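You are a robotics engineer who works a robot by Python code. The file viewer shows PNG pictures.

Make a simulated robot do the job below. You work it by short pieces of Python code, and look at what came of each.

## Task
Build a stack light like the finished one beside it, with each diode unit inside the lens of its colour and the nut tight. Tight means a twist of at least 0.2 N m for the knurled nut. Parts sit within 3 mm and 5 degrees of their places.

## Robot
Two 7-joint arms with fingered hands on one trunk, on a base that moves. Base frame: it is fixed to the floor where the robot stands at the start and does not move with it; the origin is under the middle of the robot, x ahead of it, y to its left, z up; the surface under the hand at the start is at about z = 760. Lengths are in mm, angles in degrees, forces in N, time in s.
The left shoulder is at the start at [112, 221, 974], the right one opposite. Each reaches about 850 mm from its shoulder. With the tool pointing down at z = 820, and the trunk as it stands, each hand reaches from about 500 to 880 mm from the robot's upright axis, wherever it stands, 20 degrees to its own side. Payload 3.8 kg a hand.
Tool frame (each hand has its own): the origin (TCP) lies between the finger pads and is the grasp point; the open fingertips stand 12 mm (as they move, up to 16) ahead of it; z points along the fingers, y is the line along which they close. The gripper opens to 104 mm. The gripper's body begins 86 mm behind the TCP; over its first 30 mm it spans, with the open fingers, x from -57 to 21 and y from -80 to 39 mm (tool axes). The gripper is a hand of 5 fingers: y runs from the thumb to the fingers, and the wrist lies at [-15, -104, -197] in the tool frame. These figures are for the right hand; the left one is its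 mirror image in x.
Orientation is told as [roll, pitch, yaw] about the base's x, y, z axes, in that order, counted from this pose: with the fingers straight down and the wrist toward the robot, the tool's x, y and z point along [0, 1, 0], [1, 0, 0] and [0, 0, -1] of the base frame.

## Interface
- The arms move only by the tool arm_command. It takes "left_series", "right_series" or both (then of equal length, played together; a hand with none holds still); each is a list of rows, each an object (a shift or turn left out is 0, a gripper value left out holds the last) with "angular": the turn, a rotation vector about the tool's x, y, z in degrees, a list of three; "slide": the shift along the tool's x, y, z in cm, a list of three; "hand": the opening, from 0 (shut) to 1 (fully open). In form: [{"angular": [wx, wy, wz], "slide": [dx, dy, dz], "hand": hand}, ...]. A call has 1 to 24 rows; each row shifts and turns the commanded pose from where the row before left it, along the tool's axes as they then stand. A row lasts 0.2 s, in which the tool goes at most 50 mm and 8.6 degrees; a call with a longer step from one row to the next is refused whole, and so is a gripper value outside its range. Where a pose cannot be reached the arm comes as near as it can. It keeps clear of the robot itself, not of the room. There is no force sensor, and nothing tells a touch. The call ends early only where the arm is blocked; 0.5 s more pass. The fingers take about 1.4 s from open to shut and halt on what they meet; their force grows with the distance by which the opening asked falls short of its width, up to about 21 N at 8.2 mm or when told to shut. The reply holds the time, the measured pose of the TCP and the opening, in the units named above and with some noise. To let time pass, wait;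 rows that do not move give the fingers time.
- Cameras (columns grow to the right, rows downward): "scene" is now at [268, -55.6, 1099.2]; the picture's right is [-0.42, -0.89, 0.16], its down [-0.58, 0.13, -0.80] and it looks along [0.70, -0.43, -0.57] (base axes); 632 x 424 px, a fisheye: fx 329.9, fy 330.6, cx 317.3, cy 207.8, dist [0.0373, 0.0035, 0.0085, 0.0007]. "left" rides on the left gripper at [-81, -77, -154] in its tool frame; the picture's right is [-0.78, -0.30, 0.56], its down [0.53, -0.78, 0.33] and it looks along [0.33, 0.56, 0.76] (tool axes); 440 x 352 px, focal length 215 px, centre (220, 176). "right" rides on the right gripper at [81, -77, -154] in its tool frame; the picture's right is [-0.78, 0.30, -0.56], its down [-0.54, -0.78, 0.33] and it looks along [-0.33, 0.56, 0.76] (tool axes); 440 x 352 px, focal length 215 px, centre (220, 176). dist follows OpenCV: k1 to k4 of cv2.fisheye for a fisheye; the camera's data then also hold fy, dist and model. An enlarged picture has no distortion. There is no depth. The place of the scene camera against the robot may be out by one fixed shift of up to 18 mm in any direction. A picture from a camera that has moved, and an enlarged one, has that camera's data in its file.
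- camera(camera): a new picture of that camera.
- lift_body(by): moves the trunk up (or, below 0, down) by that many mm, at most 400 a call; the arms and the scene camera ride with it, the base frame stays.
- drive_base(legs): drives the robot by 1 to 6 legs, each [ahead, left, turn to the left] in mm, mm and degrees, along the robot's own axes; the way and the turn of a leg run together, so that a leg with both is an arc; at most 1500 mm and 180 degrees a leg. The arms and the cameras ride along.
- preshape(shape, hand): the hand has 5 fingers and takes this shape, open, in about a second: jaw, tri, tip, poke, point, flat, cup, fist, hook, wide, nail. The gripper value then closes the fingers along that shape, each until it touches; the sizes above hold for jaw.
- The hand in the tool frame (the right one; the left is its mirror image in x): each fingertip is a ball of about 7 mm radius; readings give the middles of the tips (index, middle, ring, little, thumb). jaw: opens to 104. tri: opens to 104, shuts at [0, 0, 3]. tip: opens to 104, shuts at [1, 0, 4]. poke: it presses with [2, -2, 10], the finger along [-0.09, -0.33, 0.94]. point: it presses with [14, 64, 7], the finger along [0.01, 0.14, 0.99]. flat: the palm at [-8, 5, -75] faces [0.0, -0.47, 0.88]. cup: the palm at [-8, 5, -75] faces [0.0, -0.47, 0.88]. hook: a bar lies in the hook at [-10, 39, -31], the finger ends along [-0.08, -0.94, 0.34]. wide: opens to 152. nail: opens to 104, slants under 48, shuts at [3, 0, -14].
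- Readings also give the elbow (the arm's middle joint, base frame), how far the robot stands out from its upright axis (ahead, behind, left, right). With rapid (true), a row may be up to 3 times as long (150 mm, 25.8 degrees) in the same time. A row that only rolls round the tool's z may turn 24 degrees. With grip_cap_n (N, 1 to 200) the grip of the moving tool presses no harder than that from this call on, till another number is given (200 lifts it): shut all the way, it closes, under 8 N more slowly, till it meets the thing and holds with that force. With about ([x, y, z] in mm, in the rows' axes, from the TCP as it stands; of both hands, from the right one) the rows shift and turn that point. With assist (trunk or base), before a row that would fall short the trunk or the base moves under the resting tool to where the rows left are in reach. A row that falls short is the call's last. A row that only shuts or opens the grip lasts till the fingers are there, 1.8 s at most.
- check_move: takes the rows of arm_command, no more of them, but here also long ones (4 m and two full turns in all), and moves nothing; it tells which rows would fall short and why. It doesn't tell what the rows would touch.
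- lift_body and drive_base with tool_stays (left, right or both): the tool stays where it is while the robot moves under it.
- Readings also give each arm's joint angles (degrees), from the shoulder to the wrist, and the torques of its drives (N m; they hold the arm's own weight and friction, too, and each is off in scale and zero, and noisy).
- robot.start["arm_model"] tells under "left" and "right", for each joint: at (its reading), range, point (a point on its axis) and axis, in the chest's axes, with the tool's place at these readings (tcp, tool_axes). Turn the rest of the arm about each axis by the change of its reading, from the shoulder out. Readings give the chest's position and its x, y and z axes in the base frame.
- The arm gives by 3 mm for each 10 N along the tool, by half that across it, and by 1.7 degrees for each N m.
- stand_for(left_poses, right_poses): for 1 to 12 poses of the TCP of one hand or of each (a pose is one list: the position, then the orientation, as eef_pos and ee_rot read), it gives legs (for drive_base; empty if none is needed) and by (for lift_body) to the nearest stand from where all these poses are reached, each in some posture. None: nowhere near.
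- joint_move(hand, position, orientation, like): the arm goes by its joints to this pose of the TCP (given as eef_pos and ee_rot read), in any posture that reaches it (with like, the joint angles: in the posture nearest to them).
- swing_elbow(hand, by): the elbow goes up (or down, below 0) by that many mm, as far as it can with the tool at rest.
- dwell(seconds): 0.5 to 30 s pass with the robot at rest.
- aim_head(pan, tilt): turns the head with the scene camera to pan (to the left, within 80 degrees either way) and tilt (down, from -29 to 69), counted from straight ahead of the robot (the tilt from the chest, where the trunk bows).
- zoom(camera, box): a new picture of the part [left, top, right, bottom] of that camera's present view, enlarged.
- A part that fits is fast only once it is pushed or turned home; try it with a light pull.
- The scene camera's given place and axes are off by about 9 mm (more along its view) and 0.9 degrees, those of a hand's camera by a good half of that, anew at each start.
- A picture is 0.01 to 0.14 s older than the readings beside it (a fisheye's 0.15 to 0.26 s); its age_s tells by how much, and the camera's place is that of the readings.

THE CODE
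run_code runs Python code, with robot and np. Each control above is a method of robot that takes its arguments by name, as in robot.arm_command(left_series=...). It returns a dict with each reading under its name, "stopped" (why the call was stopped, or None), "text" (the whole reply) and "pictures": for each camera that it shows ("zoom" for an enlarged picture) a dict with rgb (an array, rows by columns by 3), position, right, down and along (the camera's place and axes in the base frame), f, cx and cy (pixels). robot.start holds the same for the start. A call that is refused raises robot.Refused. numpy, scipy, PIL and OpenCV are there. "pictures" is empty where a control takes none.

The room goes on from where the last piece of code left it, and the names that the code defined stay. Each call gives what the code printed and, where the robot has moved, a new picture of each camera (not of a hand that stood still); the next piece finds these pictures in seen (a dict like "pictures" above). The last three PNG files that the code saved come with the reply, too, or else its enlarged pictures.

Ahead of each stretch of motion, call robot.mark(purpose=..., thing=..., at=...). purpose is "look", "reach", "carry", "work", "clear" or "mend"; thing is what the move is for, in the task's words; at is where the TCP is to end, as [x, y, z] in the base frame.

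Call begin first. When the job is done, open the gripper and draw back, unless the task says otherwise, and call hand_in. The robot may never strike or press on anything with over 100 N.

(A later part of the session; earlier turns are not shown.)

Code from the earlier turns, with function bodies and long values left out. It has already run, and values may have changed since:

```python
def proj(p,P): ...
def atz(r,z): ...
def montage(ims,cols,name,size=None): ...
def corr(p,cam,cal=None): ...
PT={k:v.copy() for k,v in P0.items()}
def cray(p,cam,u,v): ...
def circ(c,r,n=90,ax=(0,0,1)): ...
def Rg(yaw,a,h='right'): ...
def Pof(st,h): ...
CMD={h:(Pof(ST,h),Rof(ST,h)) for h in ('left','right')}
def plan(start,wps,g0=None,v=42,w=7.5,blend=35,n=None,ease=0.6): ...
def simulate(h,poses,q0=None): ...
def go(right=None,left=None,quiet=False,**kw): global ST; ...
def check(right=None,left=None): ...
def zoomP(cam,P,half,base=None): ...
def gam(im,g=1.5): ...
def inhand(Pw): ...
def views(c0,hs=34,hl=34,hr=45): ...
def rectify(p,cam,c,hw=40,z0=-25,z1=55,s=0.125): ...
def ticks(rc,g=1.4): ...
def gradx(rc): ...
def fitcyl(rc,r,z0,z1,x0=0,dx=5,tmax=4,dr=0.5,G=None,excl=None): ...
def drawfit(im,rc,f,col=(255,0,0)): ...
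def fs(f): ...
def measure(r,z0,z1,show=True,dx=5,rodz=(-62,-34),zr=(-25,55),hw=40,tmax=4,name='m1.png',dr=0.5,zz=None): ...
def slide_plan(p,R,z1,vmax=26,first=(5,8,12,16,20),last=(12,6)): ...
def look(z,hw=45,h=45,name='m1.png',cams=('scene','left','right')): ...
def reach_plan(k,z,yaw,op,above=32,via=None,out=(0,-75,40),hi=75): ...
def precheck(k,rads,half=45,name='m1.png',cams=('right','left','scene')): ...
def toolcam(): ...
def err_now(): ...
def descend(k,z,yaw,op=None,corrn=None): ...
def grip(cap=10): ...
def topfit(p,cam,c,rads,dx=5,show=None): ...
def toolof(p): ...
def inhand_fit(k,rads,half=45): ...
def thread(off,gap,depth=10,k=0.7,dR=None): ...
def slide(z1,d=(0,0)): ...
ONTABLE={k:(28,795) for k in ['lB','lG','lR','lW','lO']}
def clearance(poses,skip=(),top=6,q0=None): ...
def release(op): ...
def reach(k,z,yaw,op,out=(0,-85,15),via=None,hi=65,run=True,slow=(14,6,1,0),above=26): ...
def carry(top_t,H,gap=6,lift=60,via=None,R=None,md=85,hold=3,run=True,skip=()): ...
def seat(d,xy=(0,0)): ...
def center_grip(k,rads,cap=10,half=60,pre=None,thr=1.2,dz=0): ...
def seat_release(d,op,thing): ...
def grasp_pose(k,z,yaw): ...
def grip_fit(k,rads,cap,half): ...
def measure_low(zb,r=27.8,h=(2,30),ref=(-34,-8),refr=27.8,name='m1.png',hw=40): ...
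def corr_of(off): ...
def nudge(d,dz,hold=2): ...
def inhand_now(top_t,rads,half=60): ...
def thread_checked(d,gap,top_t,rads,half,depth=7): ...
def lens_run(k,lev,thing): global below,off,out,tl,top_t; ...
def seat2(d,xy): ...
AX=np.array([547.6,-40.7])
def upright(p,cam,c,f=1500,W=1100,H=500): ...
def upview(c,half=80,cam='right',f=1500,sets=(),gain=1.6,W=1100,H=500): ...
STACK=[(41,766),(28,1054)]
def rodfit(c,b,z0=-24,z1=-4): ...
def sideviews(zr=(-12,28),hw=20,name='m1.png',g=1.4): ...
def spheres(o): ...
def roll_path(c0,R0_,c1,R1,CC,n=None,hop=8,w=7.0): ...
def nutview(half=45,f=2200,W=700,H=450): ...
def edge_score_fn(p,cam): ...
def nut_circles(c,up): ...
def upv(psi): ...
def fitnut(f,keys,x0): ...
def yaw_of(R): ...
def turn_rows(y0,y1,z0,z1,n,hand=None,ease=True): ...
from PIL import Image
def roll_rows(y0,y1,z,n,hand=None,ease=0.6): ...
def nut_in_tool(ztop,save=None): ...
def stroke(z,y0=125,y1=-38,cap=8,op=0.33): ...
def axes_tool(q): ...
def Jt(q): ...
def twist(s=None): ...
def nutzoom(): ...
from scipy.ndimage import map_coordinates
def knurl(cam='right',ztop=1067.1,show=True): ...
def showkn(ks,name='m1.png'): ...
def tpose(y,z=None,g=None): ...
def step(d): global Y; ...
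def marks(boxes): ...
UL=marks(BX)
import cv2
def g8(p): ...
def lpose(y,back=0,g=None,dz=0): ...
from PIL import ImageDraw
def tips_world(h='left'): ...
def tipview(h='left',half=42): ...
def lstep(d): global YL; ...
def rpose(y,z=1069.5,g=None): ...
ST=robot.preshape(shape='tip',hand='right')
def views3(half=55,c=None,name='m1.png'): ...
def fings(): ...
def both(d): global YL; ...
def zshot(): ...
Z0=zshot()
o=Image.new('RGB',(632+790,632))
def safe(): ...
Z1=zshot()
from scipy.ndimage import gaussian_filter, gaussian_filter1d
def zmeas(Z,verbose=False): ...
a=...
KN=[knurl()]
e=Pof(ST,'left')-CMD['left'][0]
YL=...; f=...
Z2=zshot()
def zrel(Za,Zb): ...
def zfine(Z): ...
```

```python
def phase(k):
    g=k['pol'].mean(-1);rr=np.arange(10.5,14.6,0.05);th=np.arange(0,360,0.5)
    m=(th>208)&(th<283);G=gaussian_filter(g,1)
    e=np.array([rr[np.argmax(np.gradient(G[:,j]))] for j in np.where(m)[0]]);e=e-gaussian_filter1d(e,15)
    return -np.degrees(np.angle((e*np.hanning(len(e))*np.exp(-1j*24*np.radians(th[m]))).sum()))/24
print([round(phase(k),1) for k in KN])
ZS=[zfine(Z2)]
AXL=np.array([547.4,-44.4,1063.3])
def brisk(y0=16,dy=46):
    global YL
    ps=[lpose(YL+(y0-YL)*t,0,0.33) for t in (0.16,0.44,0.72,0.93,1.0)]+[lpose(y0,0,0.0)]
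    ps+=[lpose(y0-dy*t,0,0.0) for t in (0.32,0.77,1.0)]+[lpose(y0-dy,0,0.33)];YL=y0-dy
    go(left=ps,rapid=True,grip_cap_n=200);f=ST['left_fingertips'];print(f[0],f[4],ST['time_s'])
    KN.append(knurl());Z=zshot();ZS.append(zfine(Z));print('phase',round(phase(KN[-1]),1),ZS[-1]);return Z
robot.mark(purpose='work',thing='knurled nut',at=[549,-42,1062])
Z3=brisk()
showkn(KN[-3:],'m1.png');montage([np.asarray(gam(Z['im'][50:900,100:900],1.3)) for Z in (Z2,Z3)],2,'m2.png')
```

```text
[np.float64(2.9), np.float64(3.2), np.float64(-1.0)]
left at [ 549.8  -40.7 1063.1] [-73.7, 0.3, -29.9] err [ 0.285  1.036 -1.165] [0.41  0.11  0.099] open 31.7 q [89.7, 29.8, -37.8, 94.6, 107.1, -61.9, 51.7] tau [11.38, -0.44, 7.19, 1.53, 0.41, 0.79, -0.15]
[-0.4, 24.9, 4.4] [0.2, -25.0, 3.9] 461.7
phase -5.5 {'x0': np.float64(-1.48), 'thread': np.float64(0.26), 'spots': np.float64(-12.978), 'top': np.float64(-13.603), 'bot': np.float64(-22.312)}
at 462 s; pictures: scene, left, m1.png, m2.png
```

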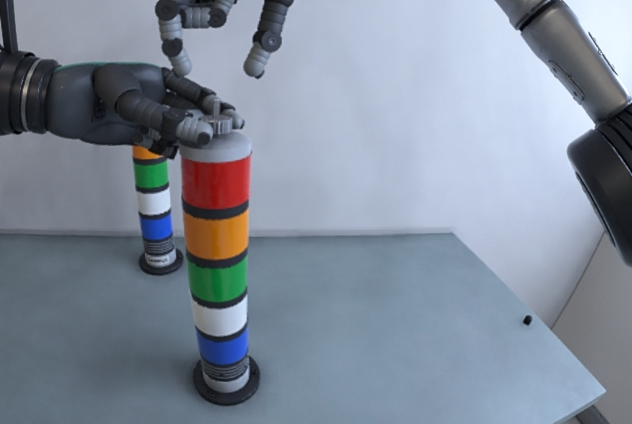

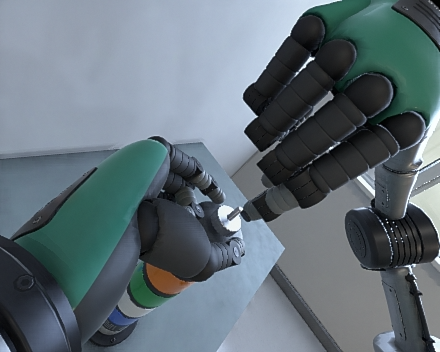

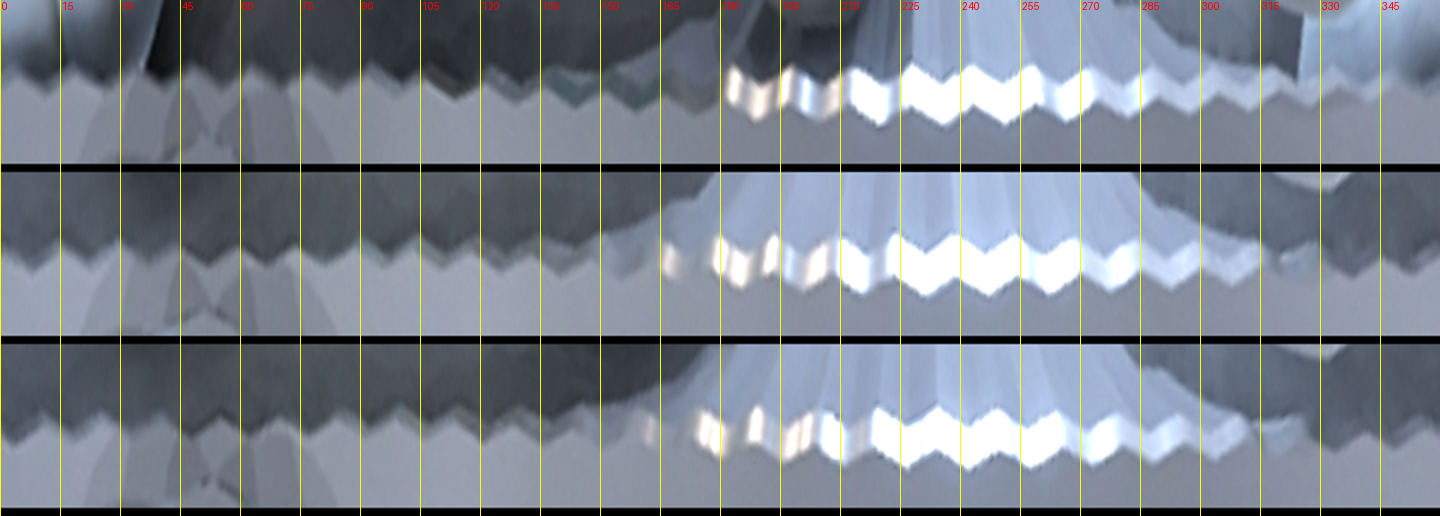

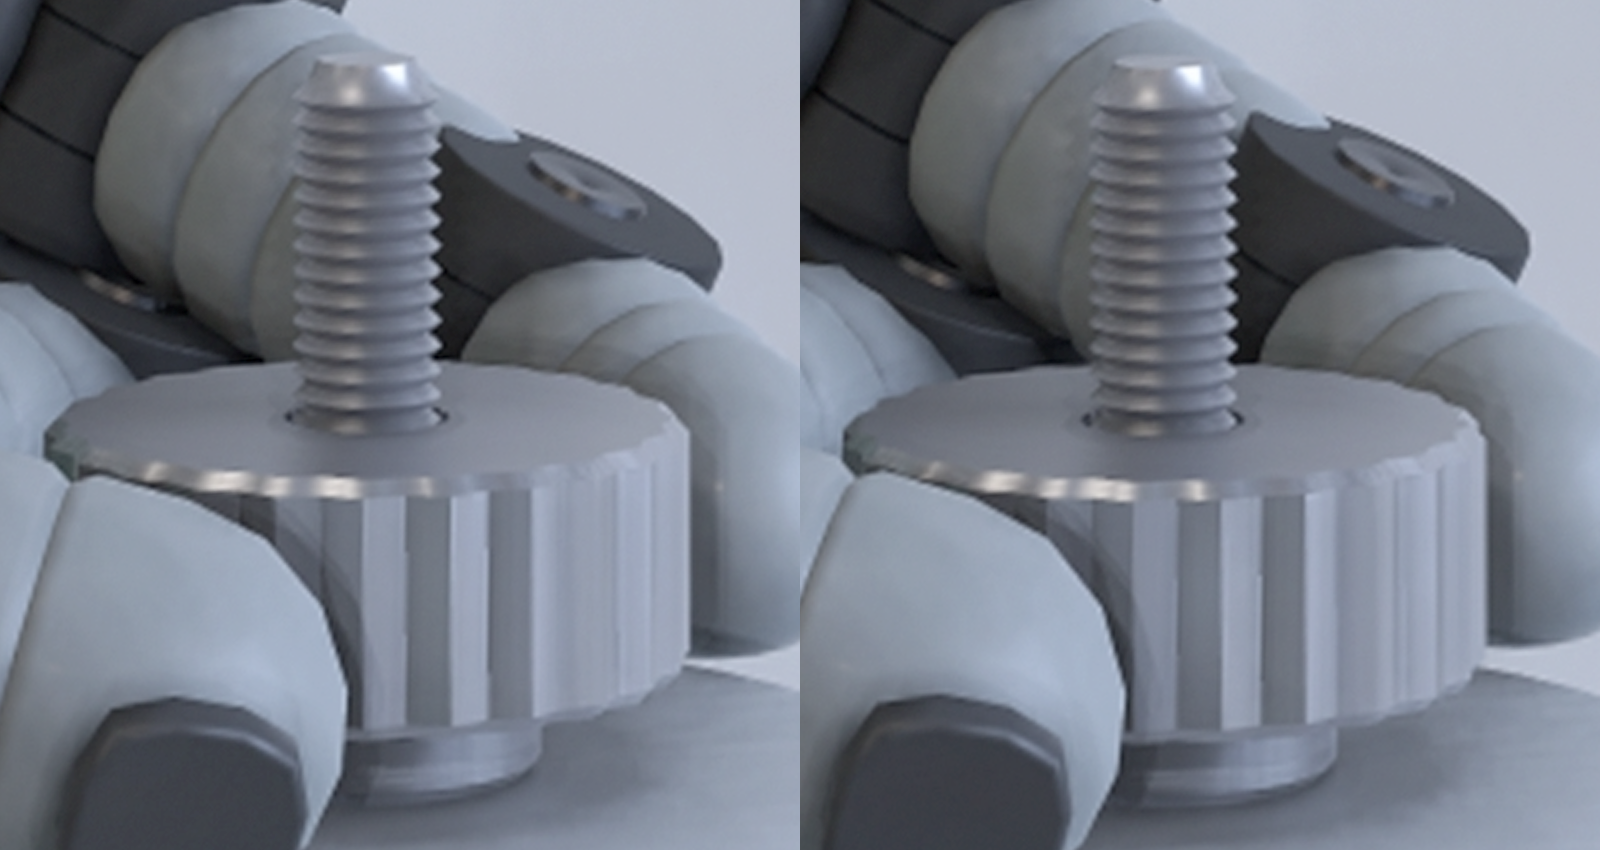

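```python
robot.mark(purpose='work',thing='knurled nut',at=[549,-42,1062])
y0=16;dy=46;AXL=np.array([547.3,-44.8,1063.0])
ps=[lpose(YL+(y0-YL)*t,0,0.33) for t in (0.16,0.44,0.72,0.93,1.0)]+[lpose(y0,0,0.0)]
go(left=ps,rapid=True,grip_cap_n=200);f=ST['left_fingertips'];print(f[0],f[4],ST['time_s']);YL=y0
KN.append(knurl());print('phase',round(phase(KN[-1]),1))
e=Pof(ST,'left')-CMD['left'][0]
if not ST['stopped'] and f[0][1]-f[4][1]>27 and e[1]<2.5:
    ps=[lpose(y0-dy*t,0,0.0) for t in (0.32,0.77,1.0)]+[lpose(y0-dy,0,0.33)];YL=y0-dy
    go(left=ps,rapid=True);f=ST['left_fingertips'];print(f[0],f[4],ST['time_s'])
    KN.append(knurl());Z4=zshot();ZS.append(zfine(Z4));print('phase',round(phase(KN[-1]),1),ZS[-1])
showkn(KN[-3:],'m1.png');views3(name='m2.png')
```

```text
left at [ 546.   -41.2 1062. ] [-73.9, 0.0, 16.0] err [-0.853  0.228 -1.965] [0.096 0.028 0.   ] open 14.1 q [94.6, 39.1, -48.2, 127.9, 43.6, -66.1, 125.7] tau [9.05, -0.43, 7.28, 0.16, -0.4, 0.88, -0.18]
[-0.8, 17.0, 5.0] [-0.5, -17.9, 3.5] 463.4
phase -5.3
left at [ 548.7  -41.9 1062.4] [-73.9, 0.4, -29.9] err [-0.715  0.236 -1.565] [0.286 0.297 0.1  ] open 34.3 q [91.2, 31.3, -40.3, 94.7, 109.3, -60.0, 51.2] tau [11.63, 1.21, 8.34, 1.57, 0.36, 1.02, -0.06]
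[-0.2, 25.1, 4.2] [-0.2, -25.9, 2.8] 465.3
phase 0.7 {'x0': np.float64(-1.31), 'thread': np.float64(0.345), 'spots': np.float64(-12.9), 'top': np.float64(-13.587), 'bot': np.float64(-22.326)}
at 468 s; pictures: scene, m1.png, m2.png
```

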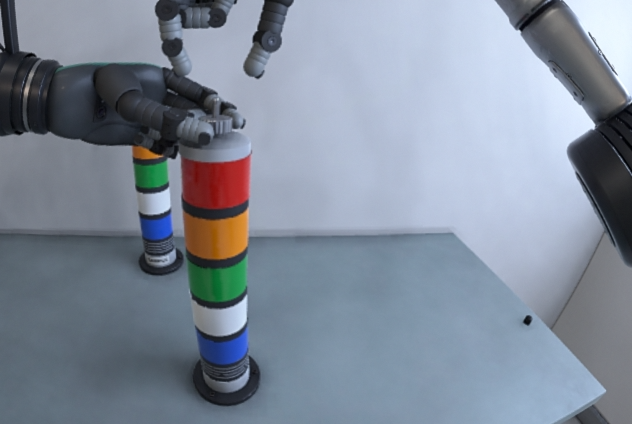

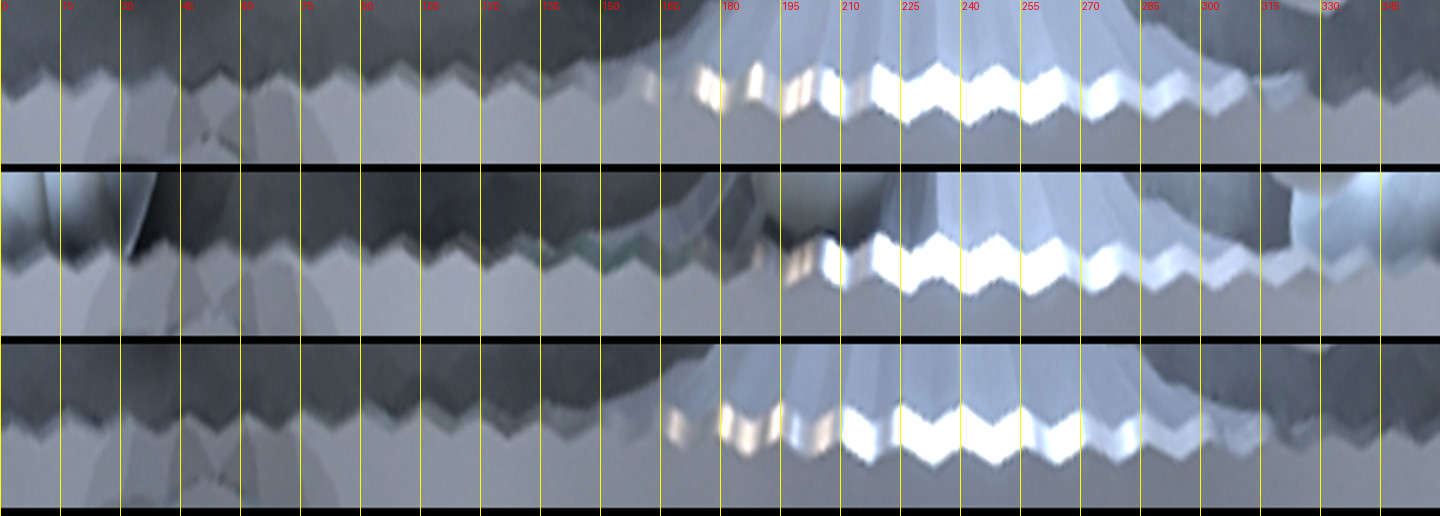

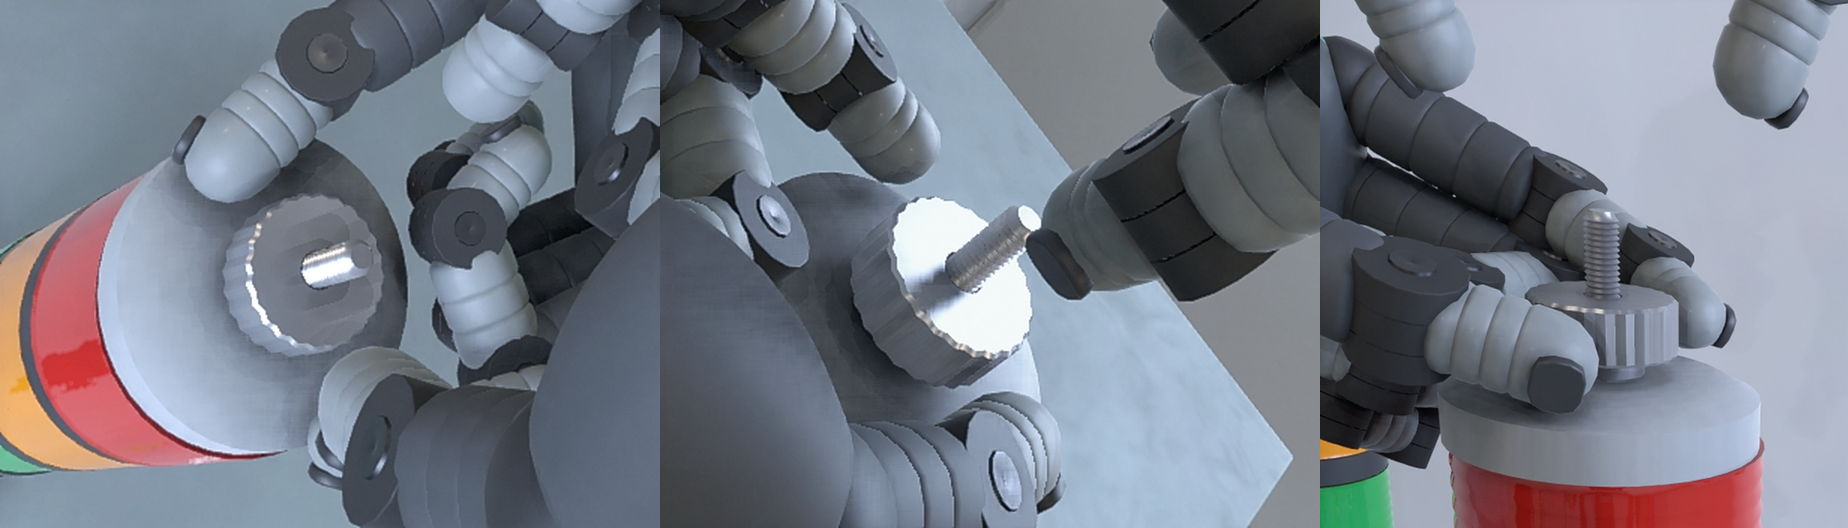

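```python
for i in range(3):
    k=knurl();print('phase',round(phase(k),1),k['c'],zfine(zshot()))
print([zfine(Z) for Z in (Z0,Z1,Z2,Z3,Z4)])
Z5=zshot()
montage([np.asarray(gam(Z['im'][50:900,100:900],1.3)) for Z in (Z3,Z5)],2,'m1.png')
```

```text
phase 0.9 [ 547.58  -41.74 1067.1 ] {'x0': np.float64(-1.37), 'thread': np.float64(0.366), 'spots': np.float64(-12.9), 'top': np.float64(-13.577), 'bot': np.float64(-22.317)}
phase 0.6 [ 547.64  -41.8  1067.1 ] {'x0': np.float64(-1.37), 'thread': np.float64(0.367), 'spots': np.float64(-12.899), 'top': np.float64(-13.578), 'bot': np.float64(-22.316)}
phase 0.6 [ 547.64  -41.8  1067.1 ] {'x0': np.float64(-1.37), 'thread': np.float64(0.366), 'spots': np.float64(-12.901), 'top': np.float64(-13.577), 'bot': np.float64(-22.314)}
[{'x0': np.float64(-1.42), 'thread': np.float64(0.197), 'spots': np.float64(-12.913), 'top': np.float64(-13.522), 'bot': np.float64(-22.249)}, {'x0': np.float64(-1.34), 'thread': np.float64(0.357), 'spots': np.float64(-12.89), 'top': np.float64(-13.51), 'bot': np.float64(-22.247)}, {'x0': np.float64(-1.33), 'thread': np.float64(0.37), 'spots': np.float64(-12.962), 'top': np.float64(-13.605), 'bot': np.float64(-22.333)}, {'x0': np.float64(-1.48), 'thread': np.float64(0.26), 'spots': np.float64(-12.978), 'top': np.float64(-13.603), 'bot': np.float64(-22.312)}, {'x0': np.float64(-1.31), 'thread': np.float64(0.345), 'spots': np.float64(-12.9), 'top': np.float64(-13.587), 'bot': np.float64(-22.326)}]
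at 472 s; pictures: m1.png
```

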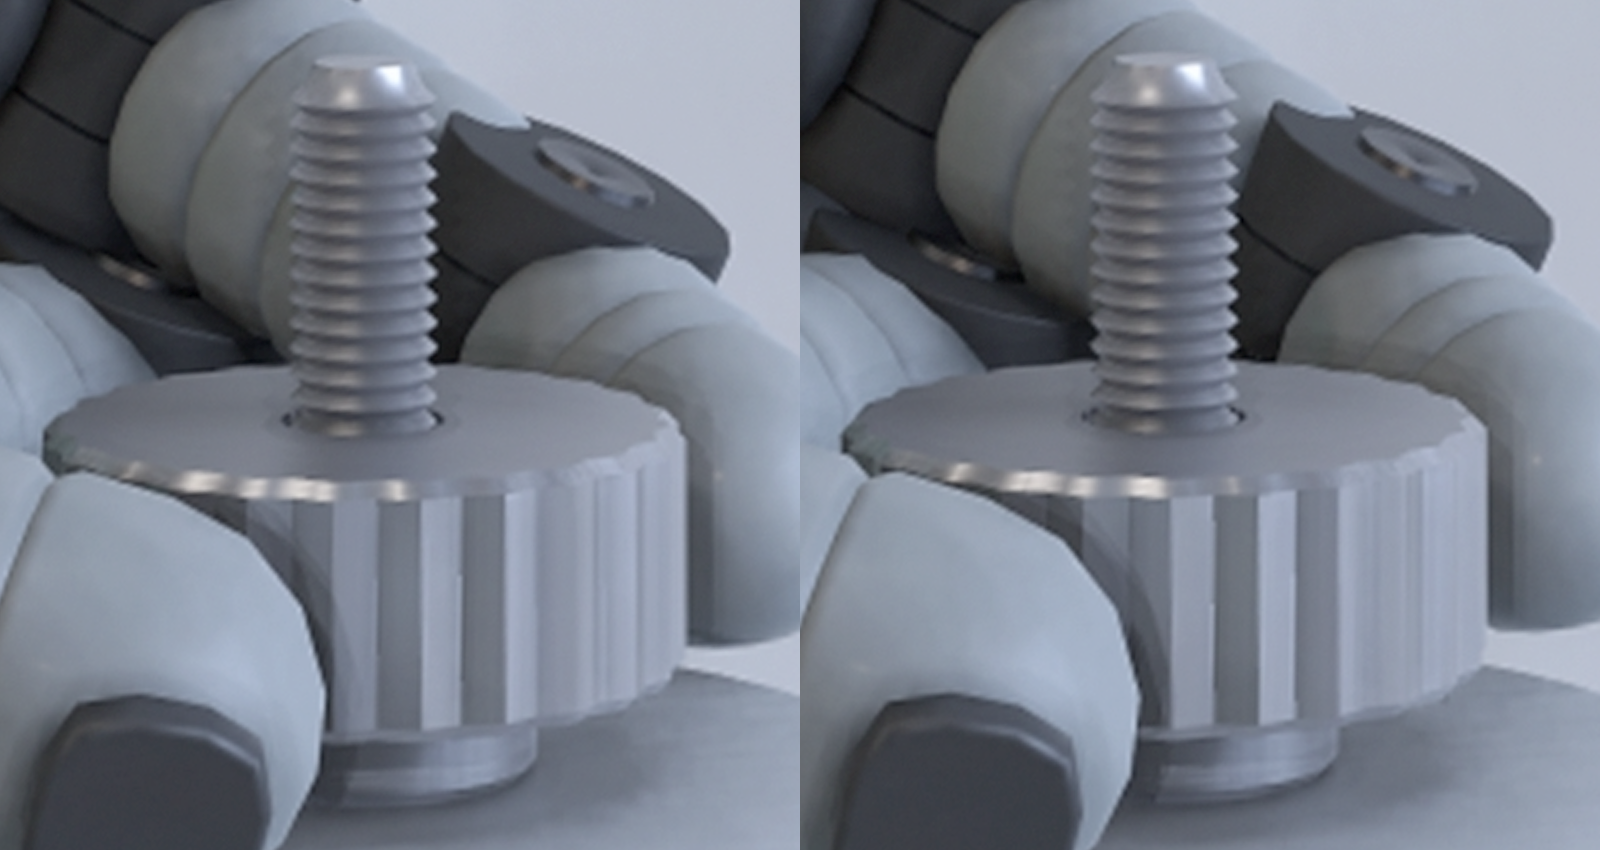

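```python
Zo=o['scene'];print(Zo['s'],Zo['h'],Zo['D'],Z0['h'],Z1['h'],Z5['h'])
def crop(Z,x0=-16,x1=16,z0=-20,z1=4,s=0.04):
    xs=np.arange(x0,x1,s);zz=np.arange(z1,z0,-s);X,Zg=np.meshgrid((xs-Z['xs'][0])/Z['s'],(Z['zz'][0]-zz)/Z['s'])
    return cv2.remap(Z['im'],X.astype(np.float32),Zg.astype(np.float32),cv2.INTER_CUBIC)
montage([np.asarray(gam(crop(Z),1.3)) for Z in (Zo,Z0)],2,'m1.png')
a=UL[4]['rgb'];print({k:v for k,v in UL[4].items() if k!='rgb'})
Image.fromarray(np.asarray(gam(a,1.4))).resize((1320,1056),Image.BICUBIC).save('m2.png')
import os;print([f for f in os.listdir('.') if f.endswith('.png')])
```

```text
Traceback (most recent call last):
  File "code175", line 1, in <module>
    Zo=o['scene'];print(Zo['s'],Zo['h'],Zo['D'],Z0['h'],Z1['h'],Z5['h'])
       ~^^^^^^^^^
TypeError: 'Image' object is not subscriptable
at 472 s; pictures: none, as the robot has not moved
```

```python
print({k:v for k,v in UL[4].items() if k!='rgb'})
pn=zoomP('right',np.r_[AX,1072],26);print({k:v for k,v in pn.items() if k!='rgb'})
montage([np.asarray(Image.fromarray(np.asarray(gam(x['rgb'],1.3))).resize((880,704),Image.BICUBIC)) for x in (UL[4],pn)],2,'m1.png')
```

```text
{'position': array([ 457.2,   19. , 1221.9]), 'right': array([ 0.452, -0.695,  0.56 ]), 'down': array([-0.648, -0.687, -0.329]), 'along': array([ 0.613, -0.214, -0.76 ]), 'f': 1575.8, 'cx': 220.0, 'cy': -176.0, 'age_s': 0.037}
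{'position': array([ 476.7, -130.7, 1264.4]), 'right': array([0.716, 0.41 , 0.565]), 'down': array([ 0.652, -0.683, -0.33 ]), 'along': array([ 0.25 ,  0.604, -0.756]), 'f': 1818.2, 'cx': 414.6, 'cy': -251.3, 'age_s': 0.026}
at 472 s; pictures: m1.png
```

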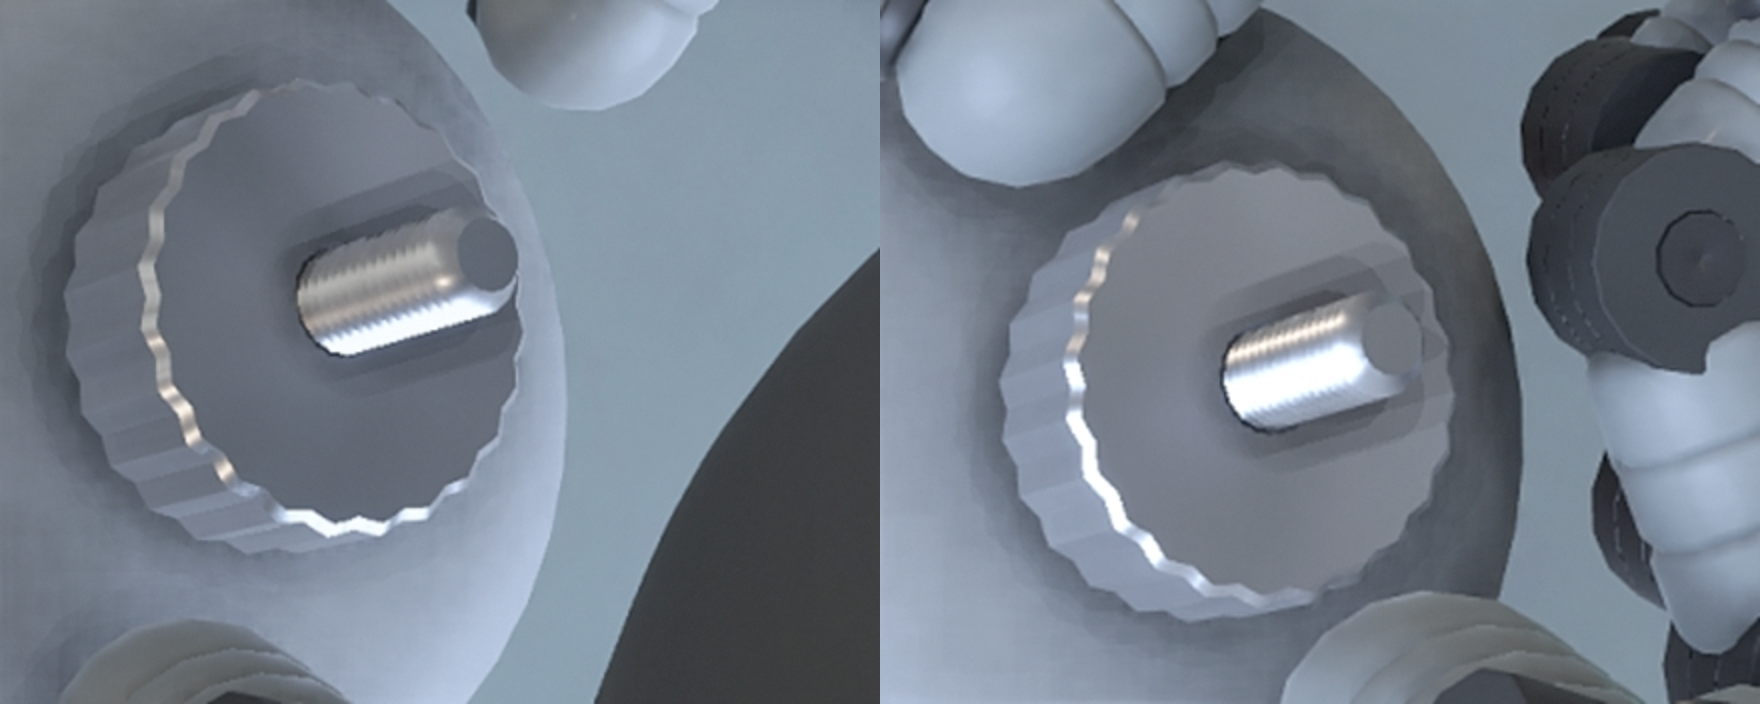

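```python
robot.mark(purpose='work',thing='knurled nut',at=[549,-42,1062])
AXL=np.array([547.4,-44.4,1063.3])
def brisk2(y0=19):
    global YL
    ps=[lpose(YL+(y0-YL)*t,0,0.33) for t in (0.16,0.44,0.72,0.93,1.0)]+[lpose(y0,0,0.0),lpose(y0-0.5,0,0.0)]
    ps+=[lpose(y0-13,0,0.0),lpose(y0-32,0,0.0),lpose(y0-49,0,0.33),lpose(y0-56,0,0.33)];YL=y0-56
    go(left=ps,rapid=True,grip_cap_n=200);f=ST['left_fingertips'];print(f[0],f[4],ST['time_s'])
    KN.append(knurl());Z=zshot();ZS.append(zfine(Z));print('phase',round(phase(KN[-1]),1),ZS[-1]);return Z
Z6=brisk2()
showkn(KN[-3:],'m1.png');montage([np.asarray(gam(Z['im'][50:900,100:900],1.3)) for Z in (Z5,Z6)],2,'m2.png')
```

```text
left at [ 557.3  -28.1 1065.9] [-74.6, 0.0, -36.2] err [ 7.476 13.914  1.635] [-0.482  0.358  0.8  ] open 26.7 q [93.8, 29.0, -41.1, 86.1, 117.6, -65.7, 41.7] tau [11.02, -11.21, 0.27, 7.88, 1.14, 0.61, -0.07]
[-3.1, 3.1, -3.0] [0.3, -27.6, 2.8] 475.3
phase 0.4 {'x0': np.float64(-1.57), 'thread': np.float64(-0.277), 'spots': np.float64(-11.985), 'top': np.float64(-12.567), 'bot': np.float64(-21.318)}
at 476 s; pictures: scene, right, left, m1.png, m2.png
```

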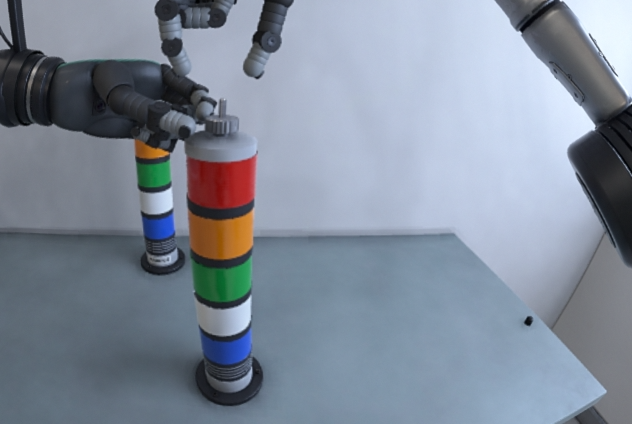

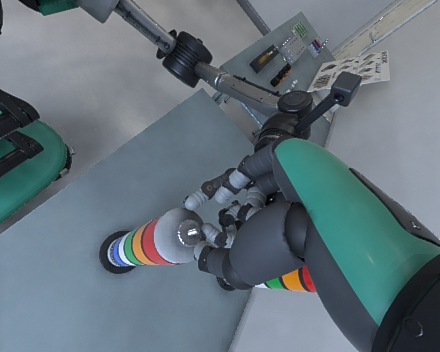

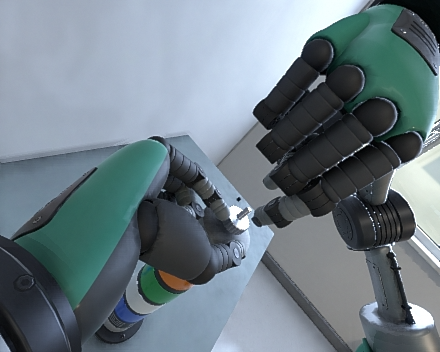

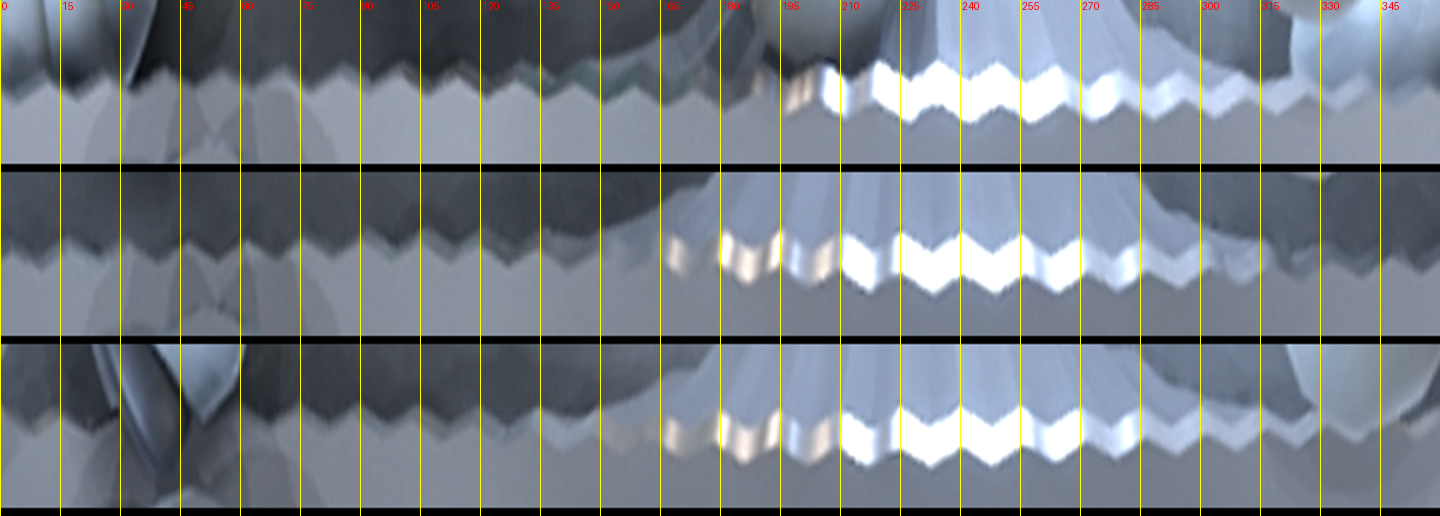

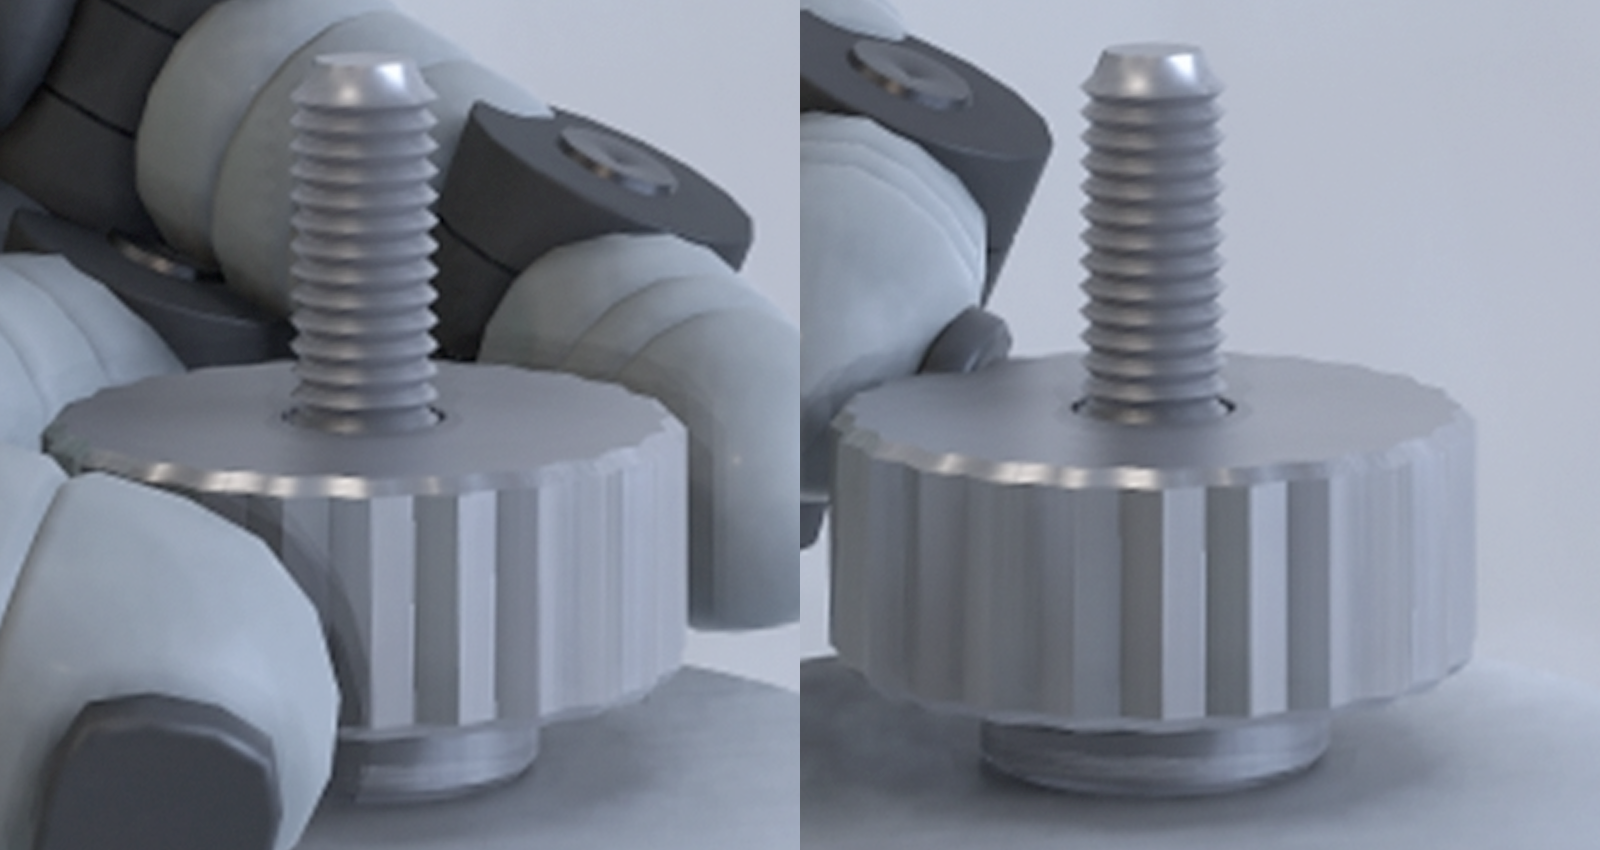

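```python
robot.mark(purpose='clear',thing='knurled nut',at=[590,70,1062])
p,R=CMD['left'];u=np.array([0.5,0.866,0])
psl=[(p+u*s+[0,0,dz],R,0.33) for s,dz in ((12,1.5),(24,3),(42,4))]
psl+=plan(psl[-1][:2],[(np.array([592,72,1062.]),Rg(-20,68,'left'),0.6)],0.33,n=3,ease=0.9)
go(left=psl);print(ST['left_fingertips'],ST['robot x, y, heading'])
KN.append(knurl());Z7=zshot();print('phase',round(phase(KN[-1]),1),zfine(Z7))
views3(name='m1.png')
pt=zoomP('scene',np.array([521,-545,766.]),40);Image.fromarray(np.asarray(gam(pt['rgb'],1.4))).save('m2.png');print(PT['tip'])
```

```text
left at [ 592.9   71.7 1060.9] [-67.7, 0.4, -19.8] err [ 0.9 -0.3 -1.1] [0.418 0.274 0.199] open 61.7 q [93.0, 45.0, -38.3, 92.0, 112.2, -64.8, 46.6] tau [11.46, 1.31, 8.33, 1.08, 0.53, 0.85, -0.09]
[[-0.2, 38.5, 4.0], [8.6, -2.6, -47.5], [25.2, -7.5, -54.4], [35.4, -7.3, -61.8], [0.1, -39.0, 2.7]] [-0.2, -1.2, 0.3]
phase 0.4 {'x0': np.float64(-0.96), 'thread': np.float64(0.239), 'spots': np.float64(-12.962), 'top': np.float64(-13.563), 'bot': np.float64(-22.287)}
[ 520.571 -542.69   776.931]
at 477 s; pictures: scene, right, left, m1.png, m2.png
```

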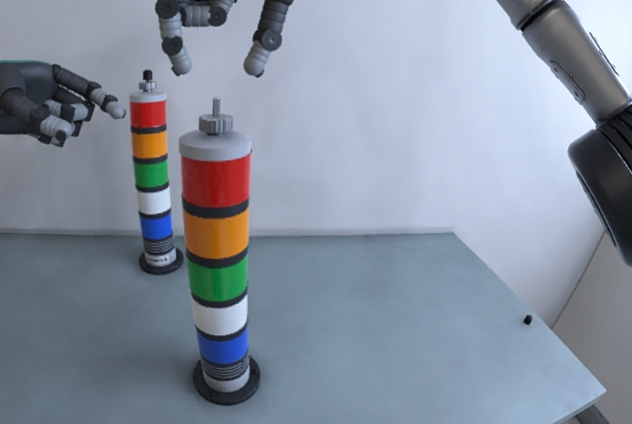

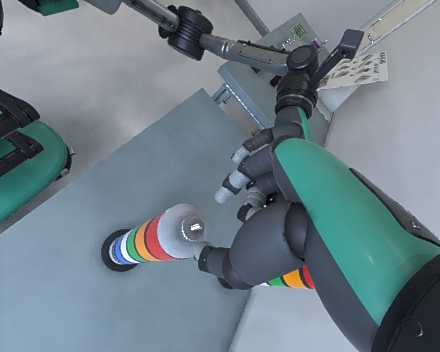

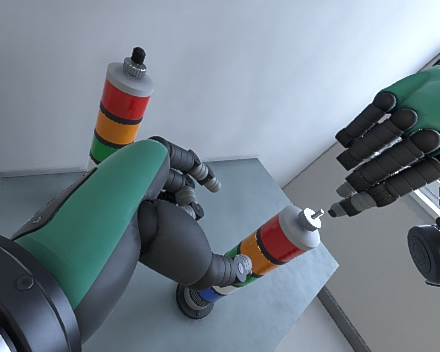

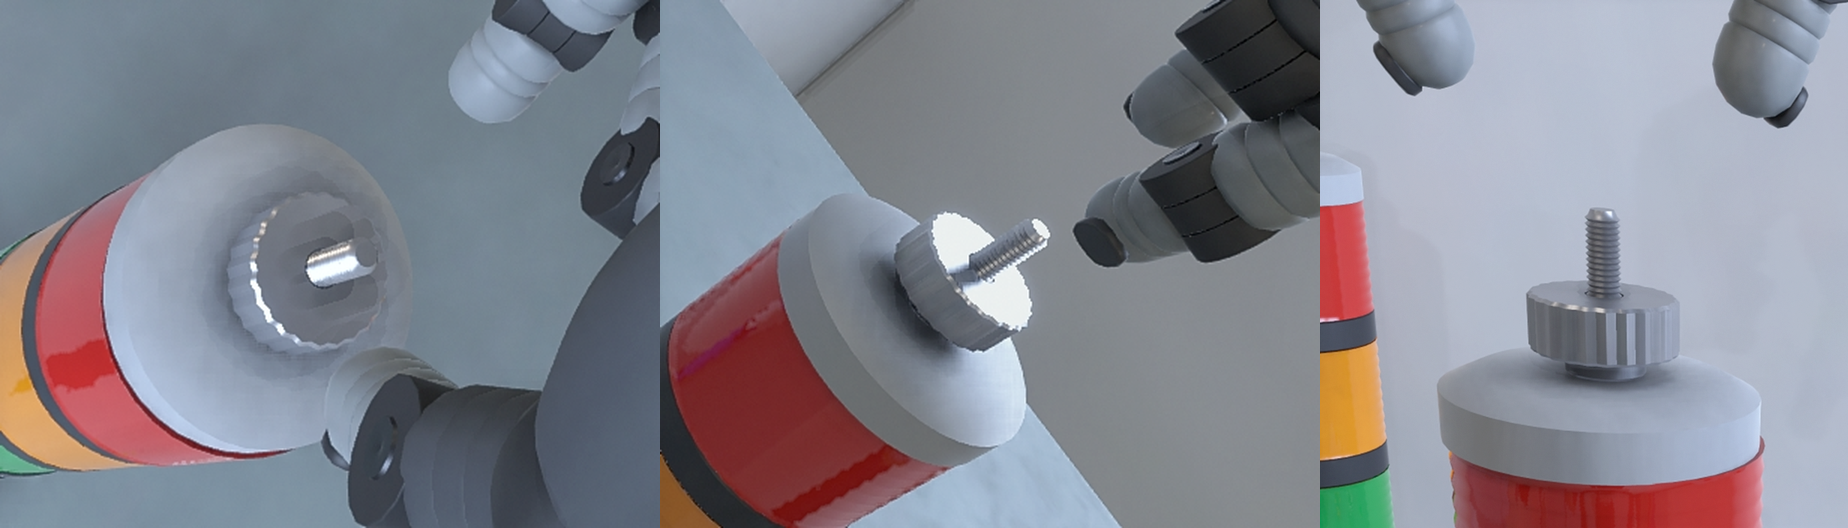

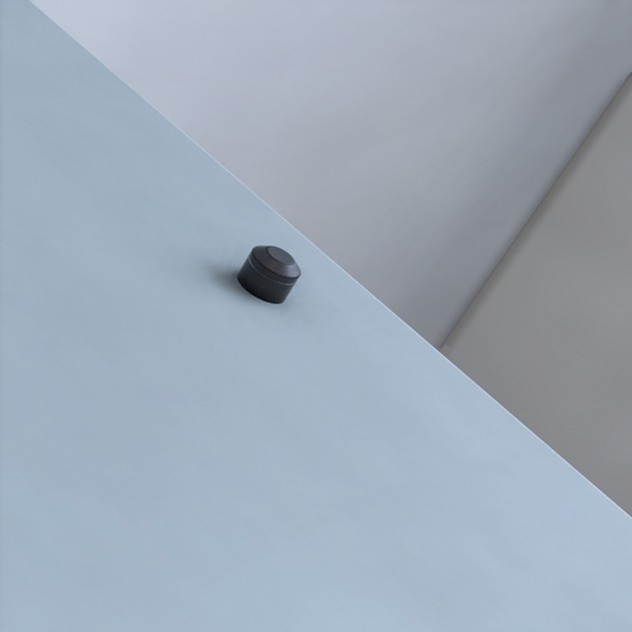

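```python
uv=np.array([279.5,256.0])
try:
    T0=atz(corr(pt,'scene'),uv,773.3)
except Exception as e:
    print(e);T0=None
print(T0)
```

```text
atz() takes 2 positional arguments but 3 were given
None
at 477 s; pictures: none, as the robot has not moved
```

```python
T0=atz(cray(pt,'scene',279.5,256.0),773.3);print(T0,STACK,ONTABLE)
YT=40;pre=np.r_[T0[:2],806]
psr=plan(CMD['right'],[(np.array([546,-150,1108.]),Rg(85,0),0.34),(np.r_[T0[:2]+[0,25],880],Rg(YT+4,0),0.30),(pre,Rg(YT,0),0.30)],0.36,v=44)
psr+=[psr[-1]]
clearance(psr,skip=('tip',));check(right=psr)
print([np.round(q).astype(int).tolist() for q,e in simulate('right',psr)][::3])
```

```text
[ 526.428 -548.306  773.3  ] [(41, 766), (28, 1054)] {'tip': (7, 773)}
17 rows, ik 0.0; rod-idx 17@0; rod-thumb 33@0; table-idx 35@15; table-thumb 35@15; stack-idx 43@1; stack-thumb 45@0
every row is in reach
right fingertips at the last pose, as now bent (base frame): [[545.0, -531.0, 802.0], [527.0, -557.0, 854.0], [536.0, -572.0, 862.0], [542.0, -581.0, 869.0], [504.0, -565.0, 803.0]]
[[134, 24, -64, 59, 122, -104, -40], [131, 44, -64, 73, 120, -103, -34], [123, 63, -64, 83, 118, -99, -36], [116, 77, -66, 84, 116, -93, -43], [110, 85, -69, 77, 115, -87, -51], [102, 89, -76, 73, 119, -74, -58]]
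at 477 s; pictures: scene
```

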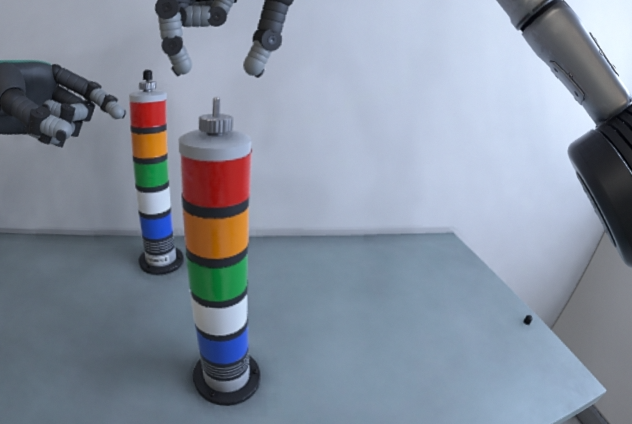

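```python
ps_=seen['scene'] if 'scene' in seen else robot.camera(camera='scene')['pictures']['scene']
fl=atz(cray(ps_,'scene',590,412),0);print('floor/wall line near',fl)
if fl[1]<-900:
    robot.mark(purpose='reach',thing='black tip cap',at=[float(T0[0]),float(T0[1]),772])
    go(right=psr);print(ST['right_fingertips'])
    p=zoomP('right',T0,30);tp,tR=toolof(p)
    c=topfit(p,'right',T0,[(4.2,0),(7,-3.0)],dx=9);print(c,tR.T@(c-tp),tp)
    q=corr(p,'right');im=Image.fromarray(np.asarray(gam(p['rgb'],1.8))).resize((880,704),Image.BICUBIC);d=ImageDraw.Draw(im)
    for r_,dz in ((4.2,0),(7,-3),(7,-15.3)):
        for u,v in proj(q,circ(c+[0,0,dz],r_,28))*2+0.5: d.ellipse([u-1,v-1,u+1,v+1],fill=(255,0,0))
    im.save('m1.png')
    Image.fromarray(np.asarray(gam(zoomP('scene',T0+[0,0,12],45)['rgb'],1.3))).save('m2.png')
```

```text
floor/wall line near [  404.337 -1496.785     0.   ]
right at [ 526.  -548.7  805.3] [-0.4, 0.1, 39.9] err [-0.428 -0.394 -0.7  ] [-0.371 -0.18  -0.1  ] open 30.9 q [97.2, 89.2, -70.6, 74.0, 119.0, -74.0, -58.3] tau [8.05, 3.19, 7.14, 0.09, 0.52, 0.35, -0.04]
[[-0.8, 23.1, 3.6], [-8.4, -3.6, -48.2], [-24.9, -7.1, -54.9], [-36.6, -7.6, -62.2], [-0.3, -23.5, 3.3]]
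[ 521.928 -550.046  773.3  ] [ 1.841 -1.925 31.972] [ 524.437 -550.057  805.285]
at 482 s; pictures: scene, right, m1.png, m2.png
```

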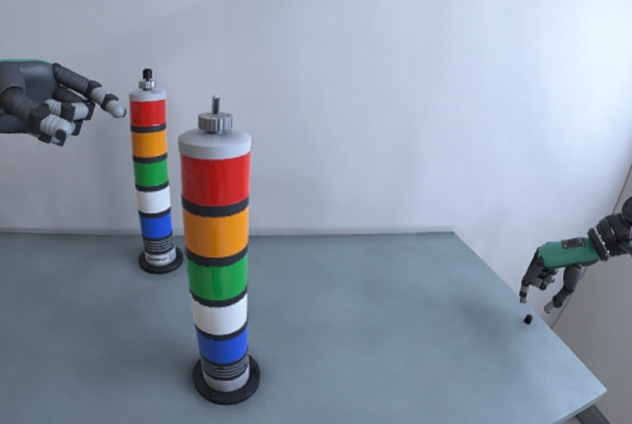

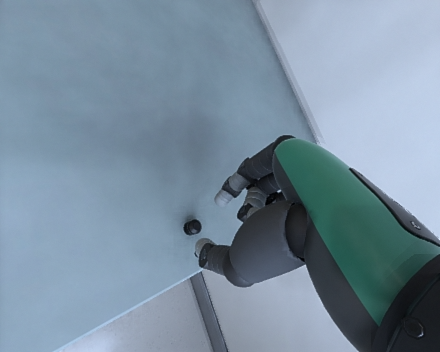

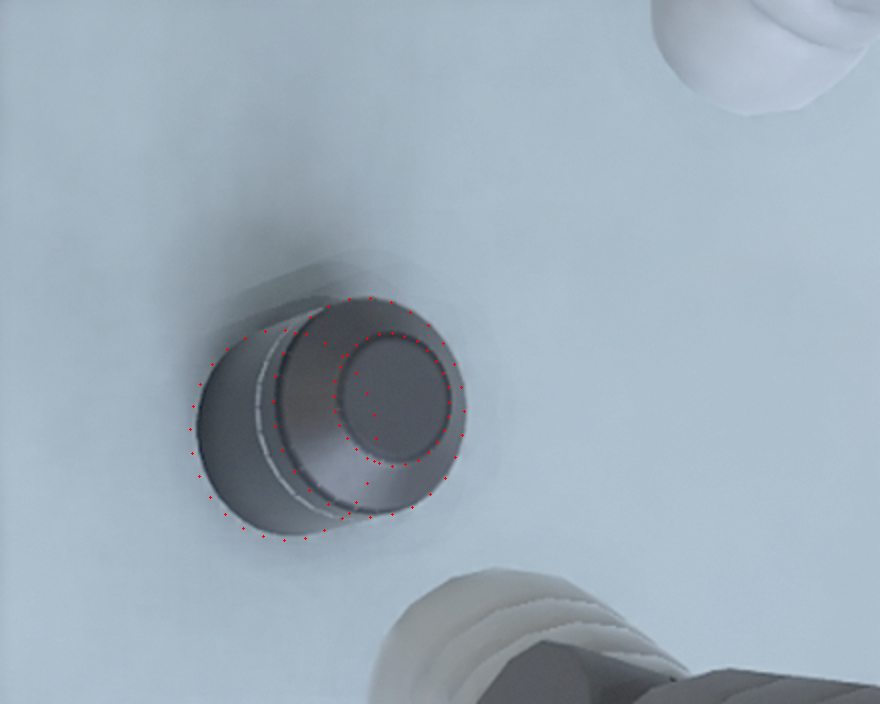

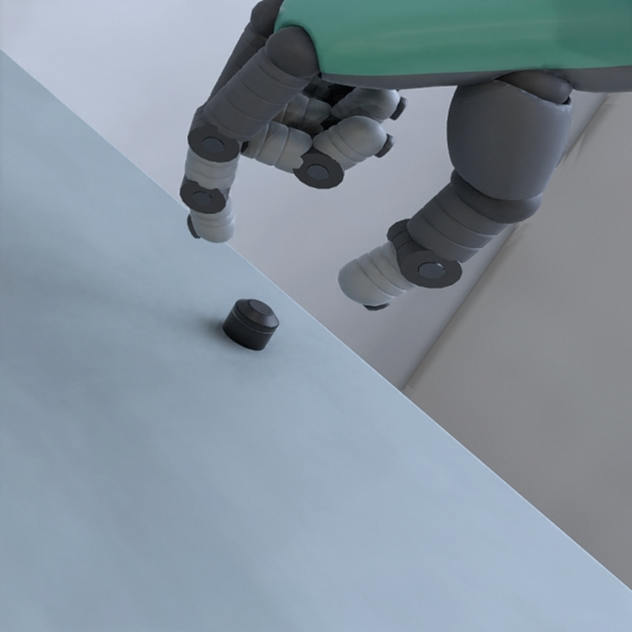

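```python
p,R=CMD['right'];d=R@np.array([2.1,-1.6,0]);tg=np.r_[p[:2]+d[:2],772.3]
ps=[(np.r_[p[:2]+d[:2]*a,z],R,0.26) for a,z in ((0.7,797),(1,784),(1,775),(1,772.3),(1,772.3))]
go(right=ps);print(ST['right_fingertips'])
def tipfit(c0,save='m1.png',dx=4):
    p=zoomP('right',c0,26);tp,tR=toolof(p)
    c=topfit(p,'right',c0,[(4.1,0),(6.9,-3.0)],dx=dx)
    q=corr(p,'right');im=Image.fromarray(np.asarray(gam(p['rgb'],1.8))).resize((880,704),Image.BICUBIC);d=ImageDraw.Draw(im)
    for r_,dz in ((4.1,0),(6.9,-3),(6.9,-15)):
        for u,v in proj(q,circ(c+[0,0,dz],r_,28))*2+0.5: d.ellipse([u-1,v-1,u+1,v+1],fill=(255,0,0))
    im.save(save);return c,tR.T@(c-tp),tp
print(tipfit(np.array([521.9,-550,773.3])))
Image.fromarray(np.asarray(gam(zoomP('scene',T0+[0,0,-3],30)['rgb'],1.3))).save('m2.png')
```

```text
right at [ 523.3 -549.1  773.1] [-0.3, 0.0, 40.1] err [-0.553 -1.375  0.8  ] [-0.23  -0.193  0.1  ] open 26.9 q [93.7, 90.2, -72.8, 75.2, 121.6, -69.2, -60.9] tau [7.71, 4.57, 6.9, 0.47, 0.61, 0.44, 0.01]
[[0.4, 20.1, 4.8], [-7.9, -3.0, -46.6], [-24.9, -7.1, -54.9], [-36.6, -7.6, -62.2], [-0.2, -21.3, 3.0]]
(array([ 520.84, -549.02,  773.3 ]), array([-0.451, -1.2  , -0.777]), array([ 521.473, -547.908,  772.517]))
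at 483 s; pictures: scene, right, m1.png, m2.png
```

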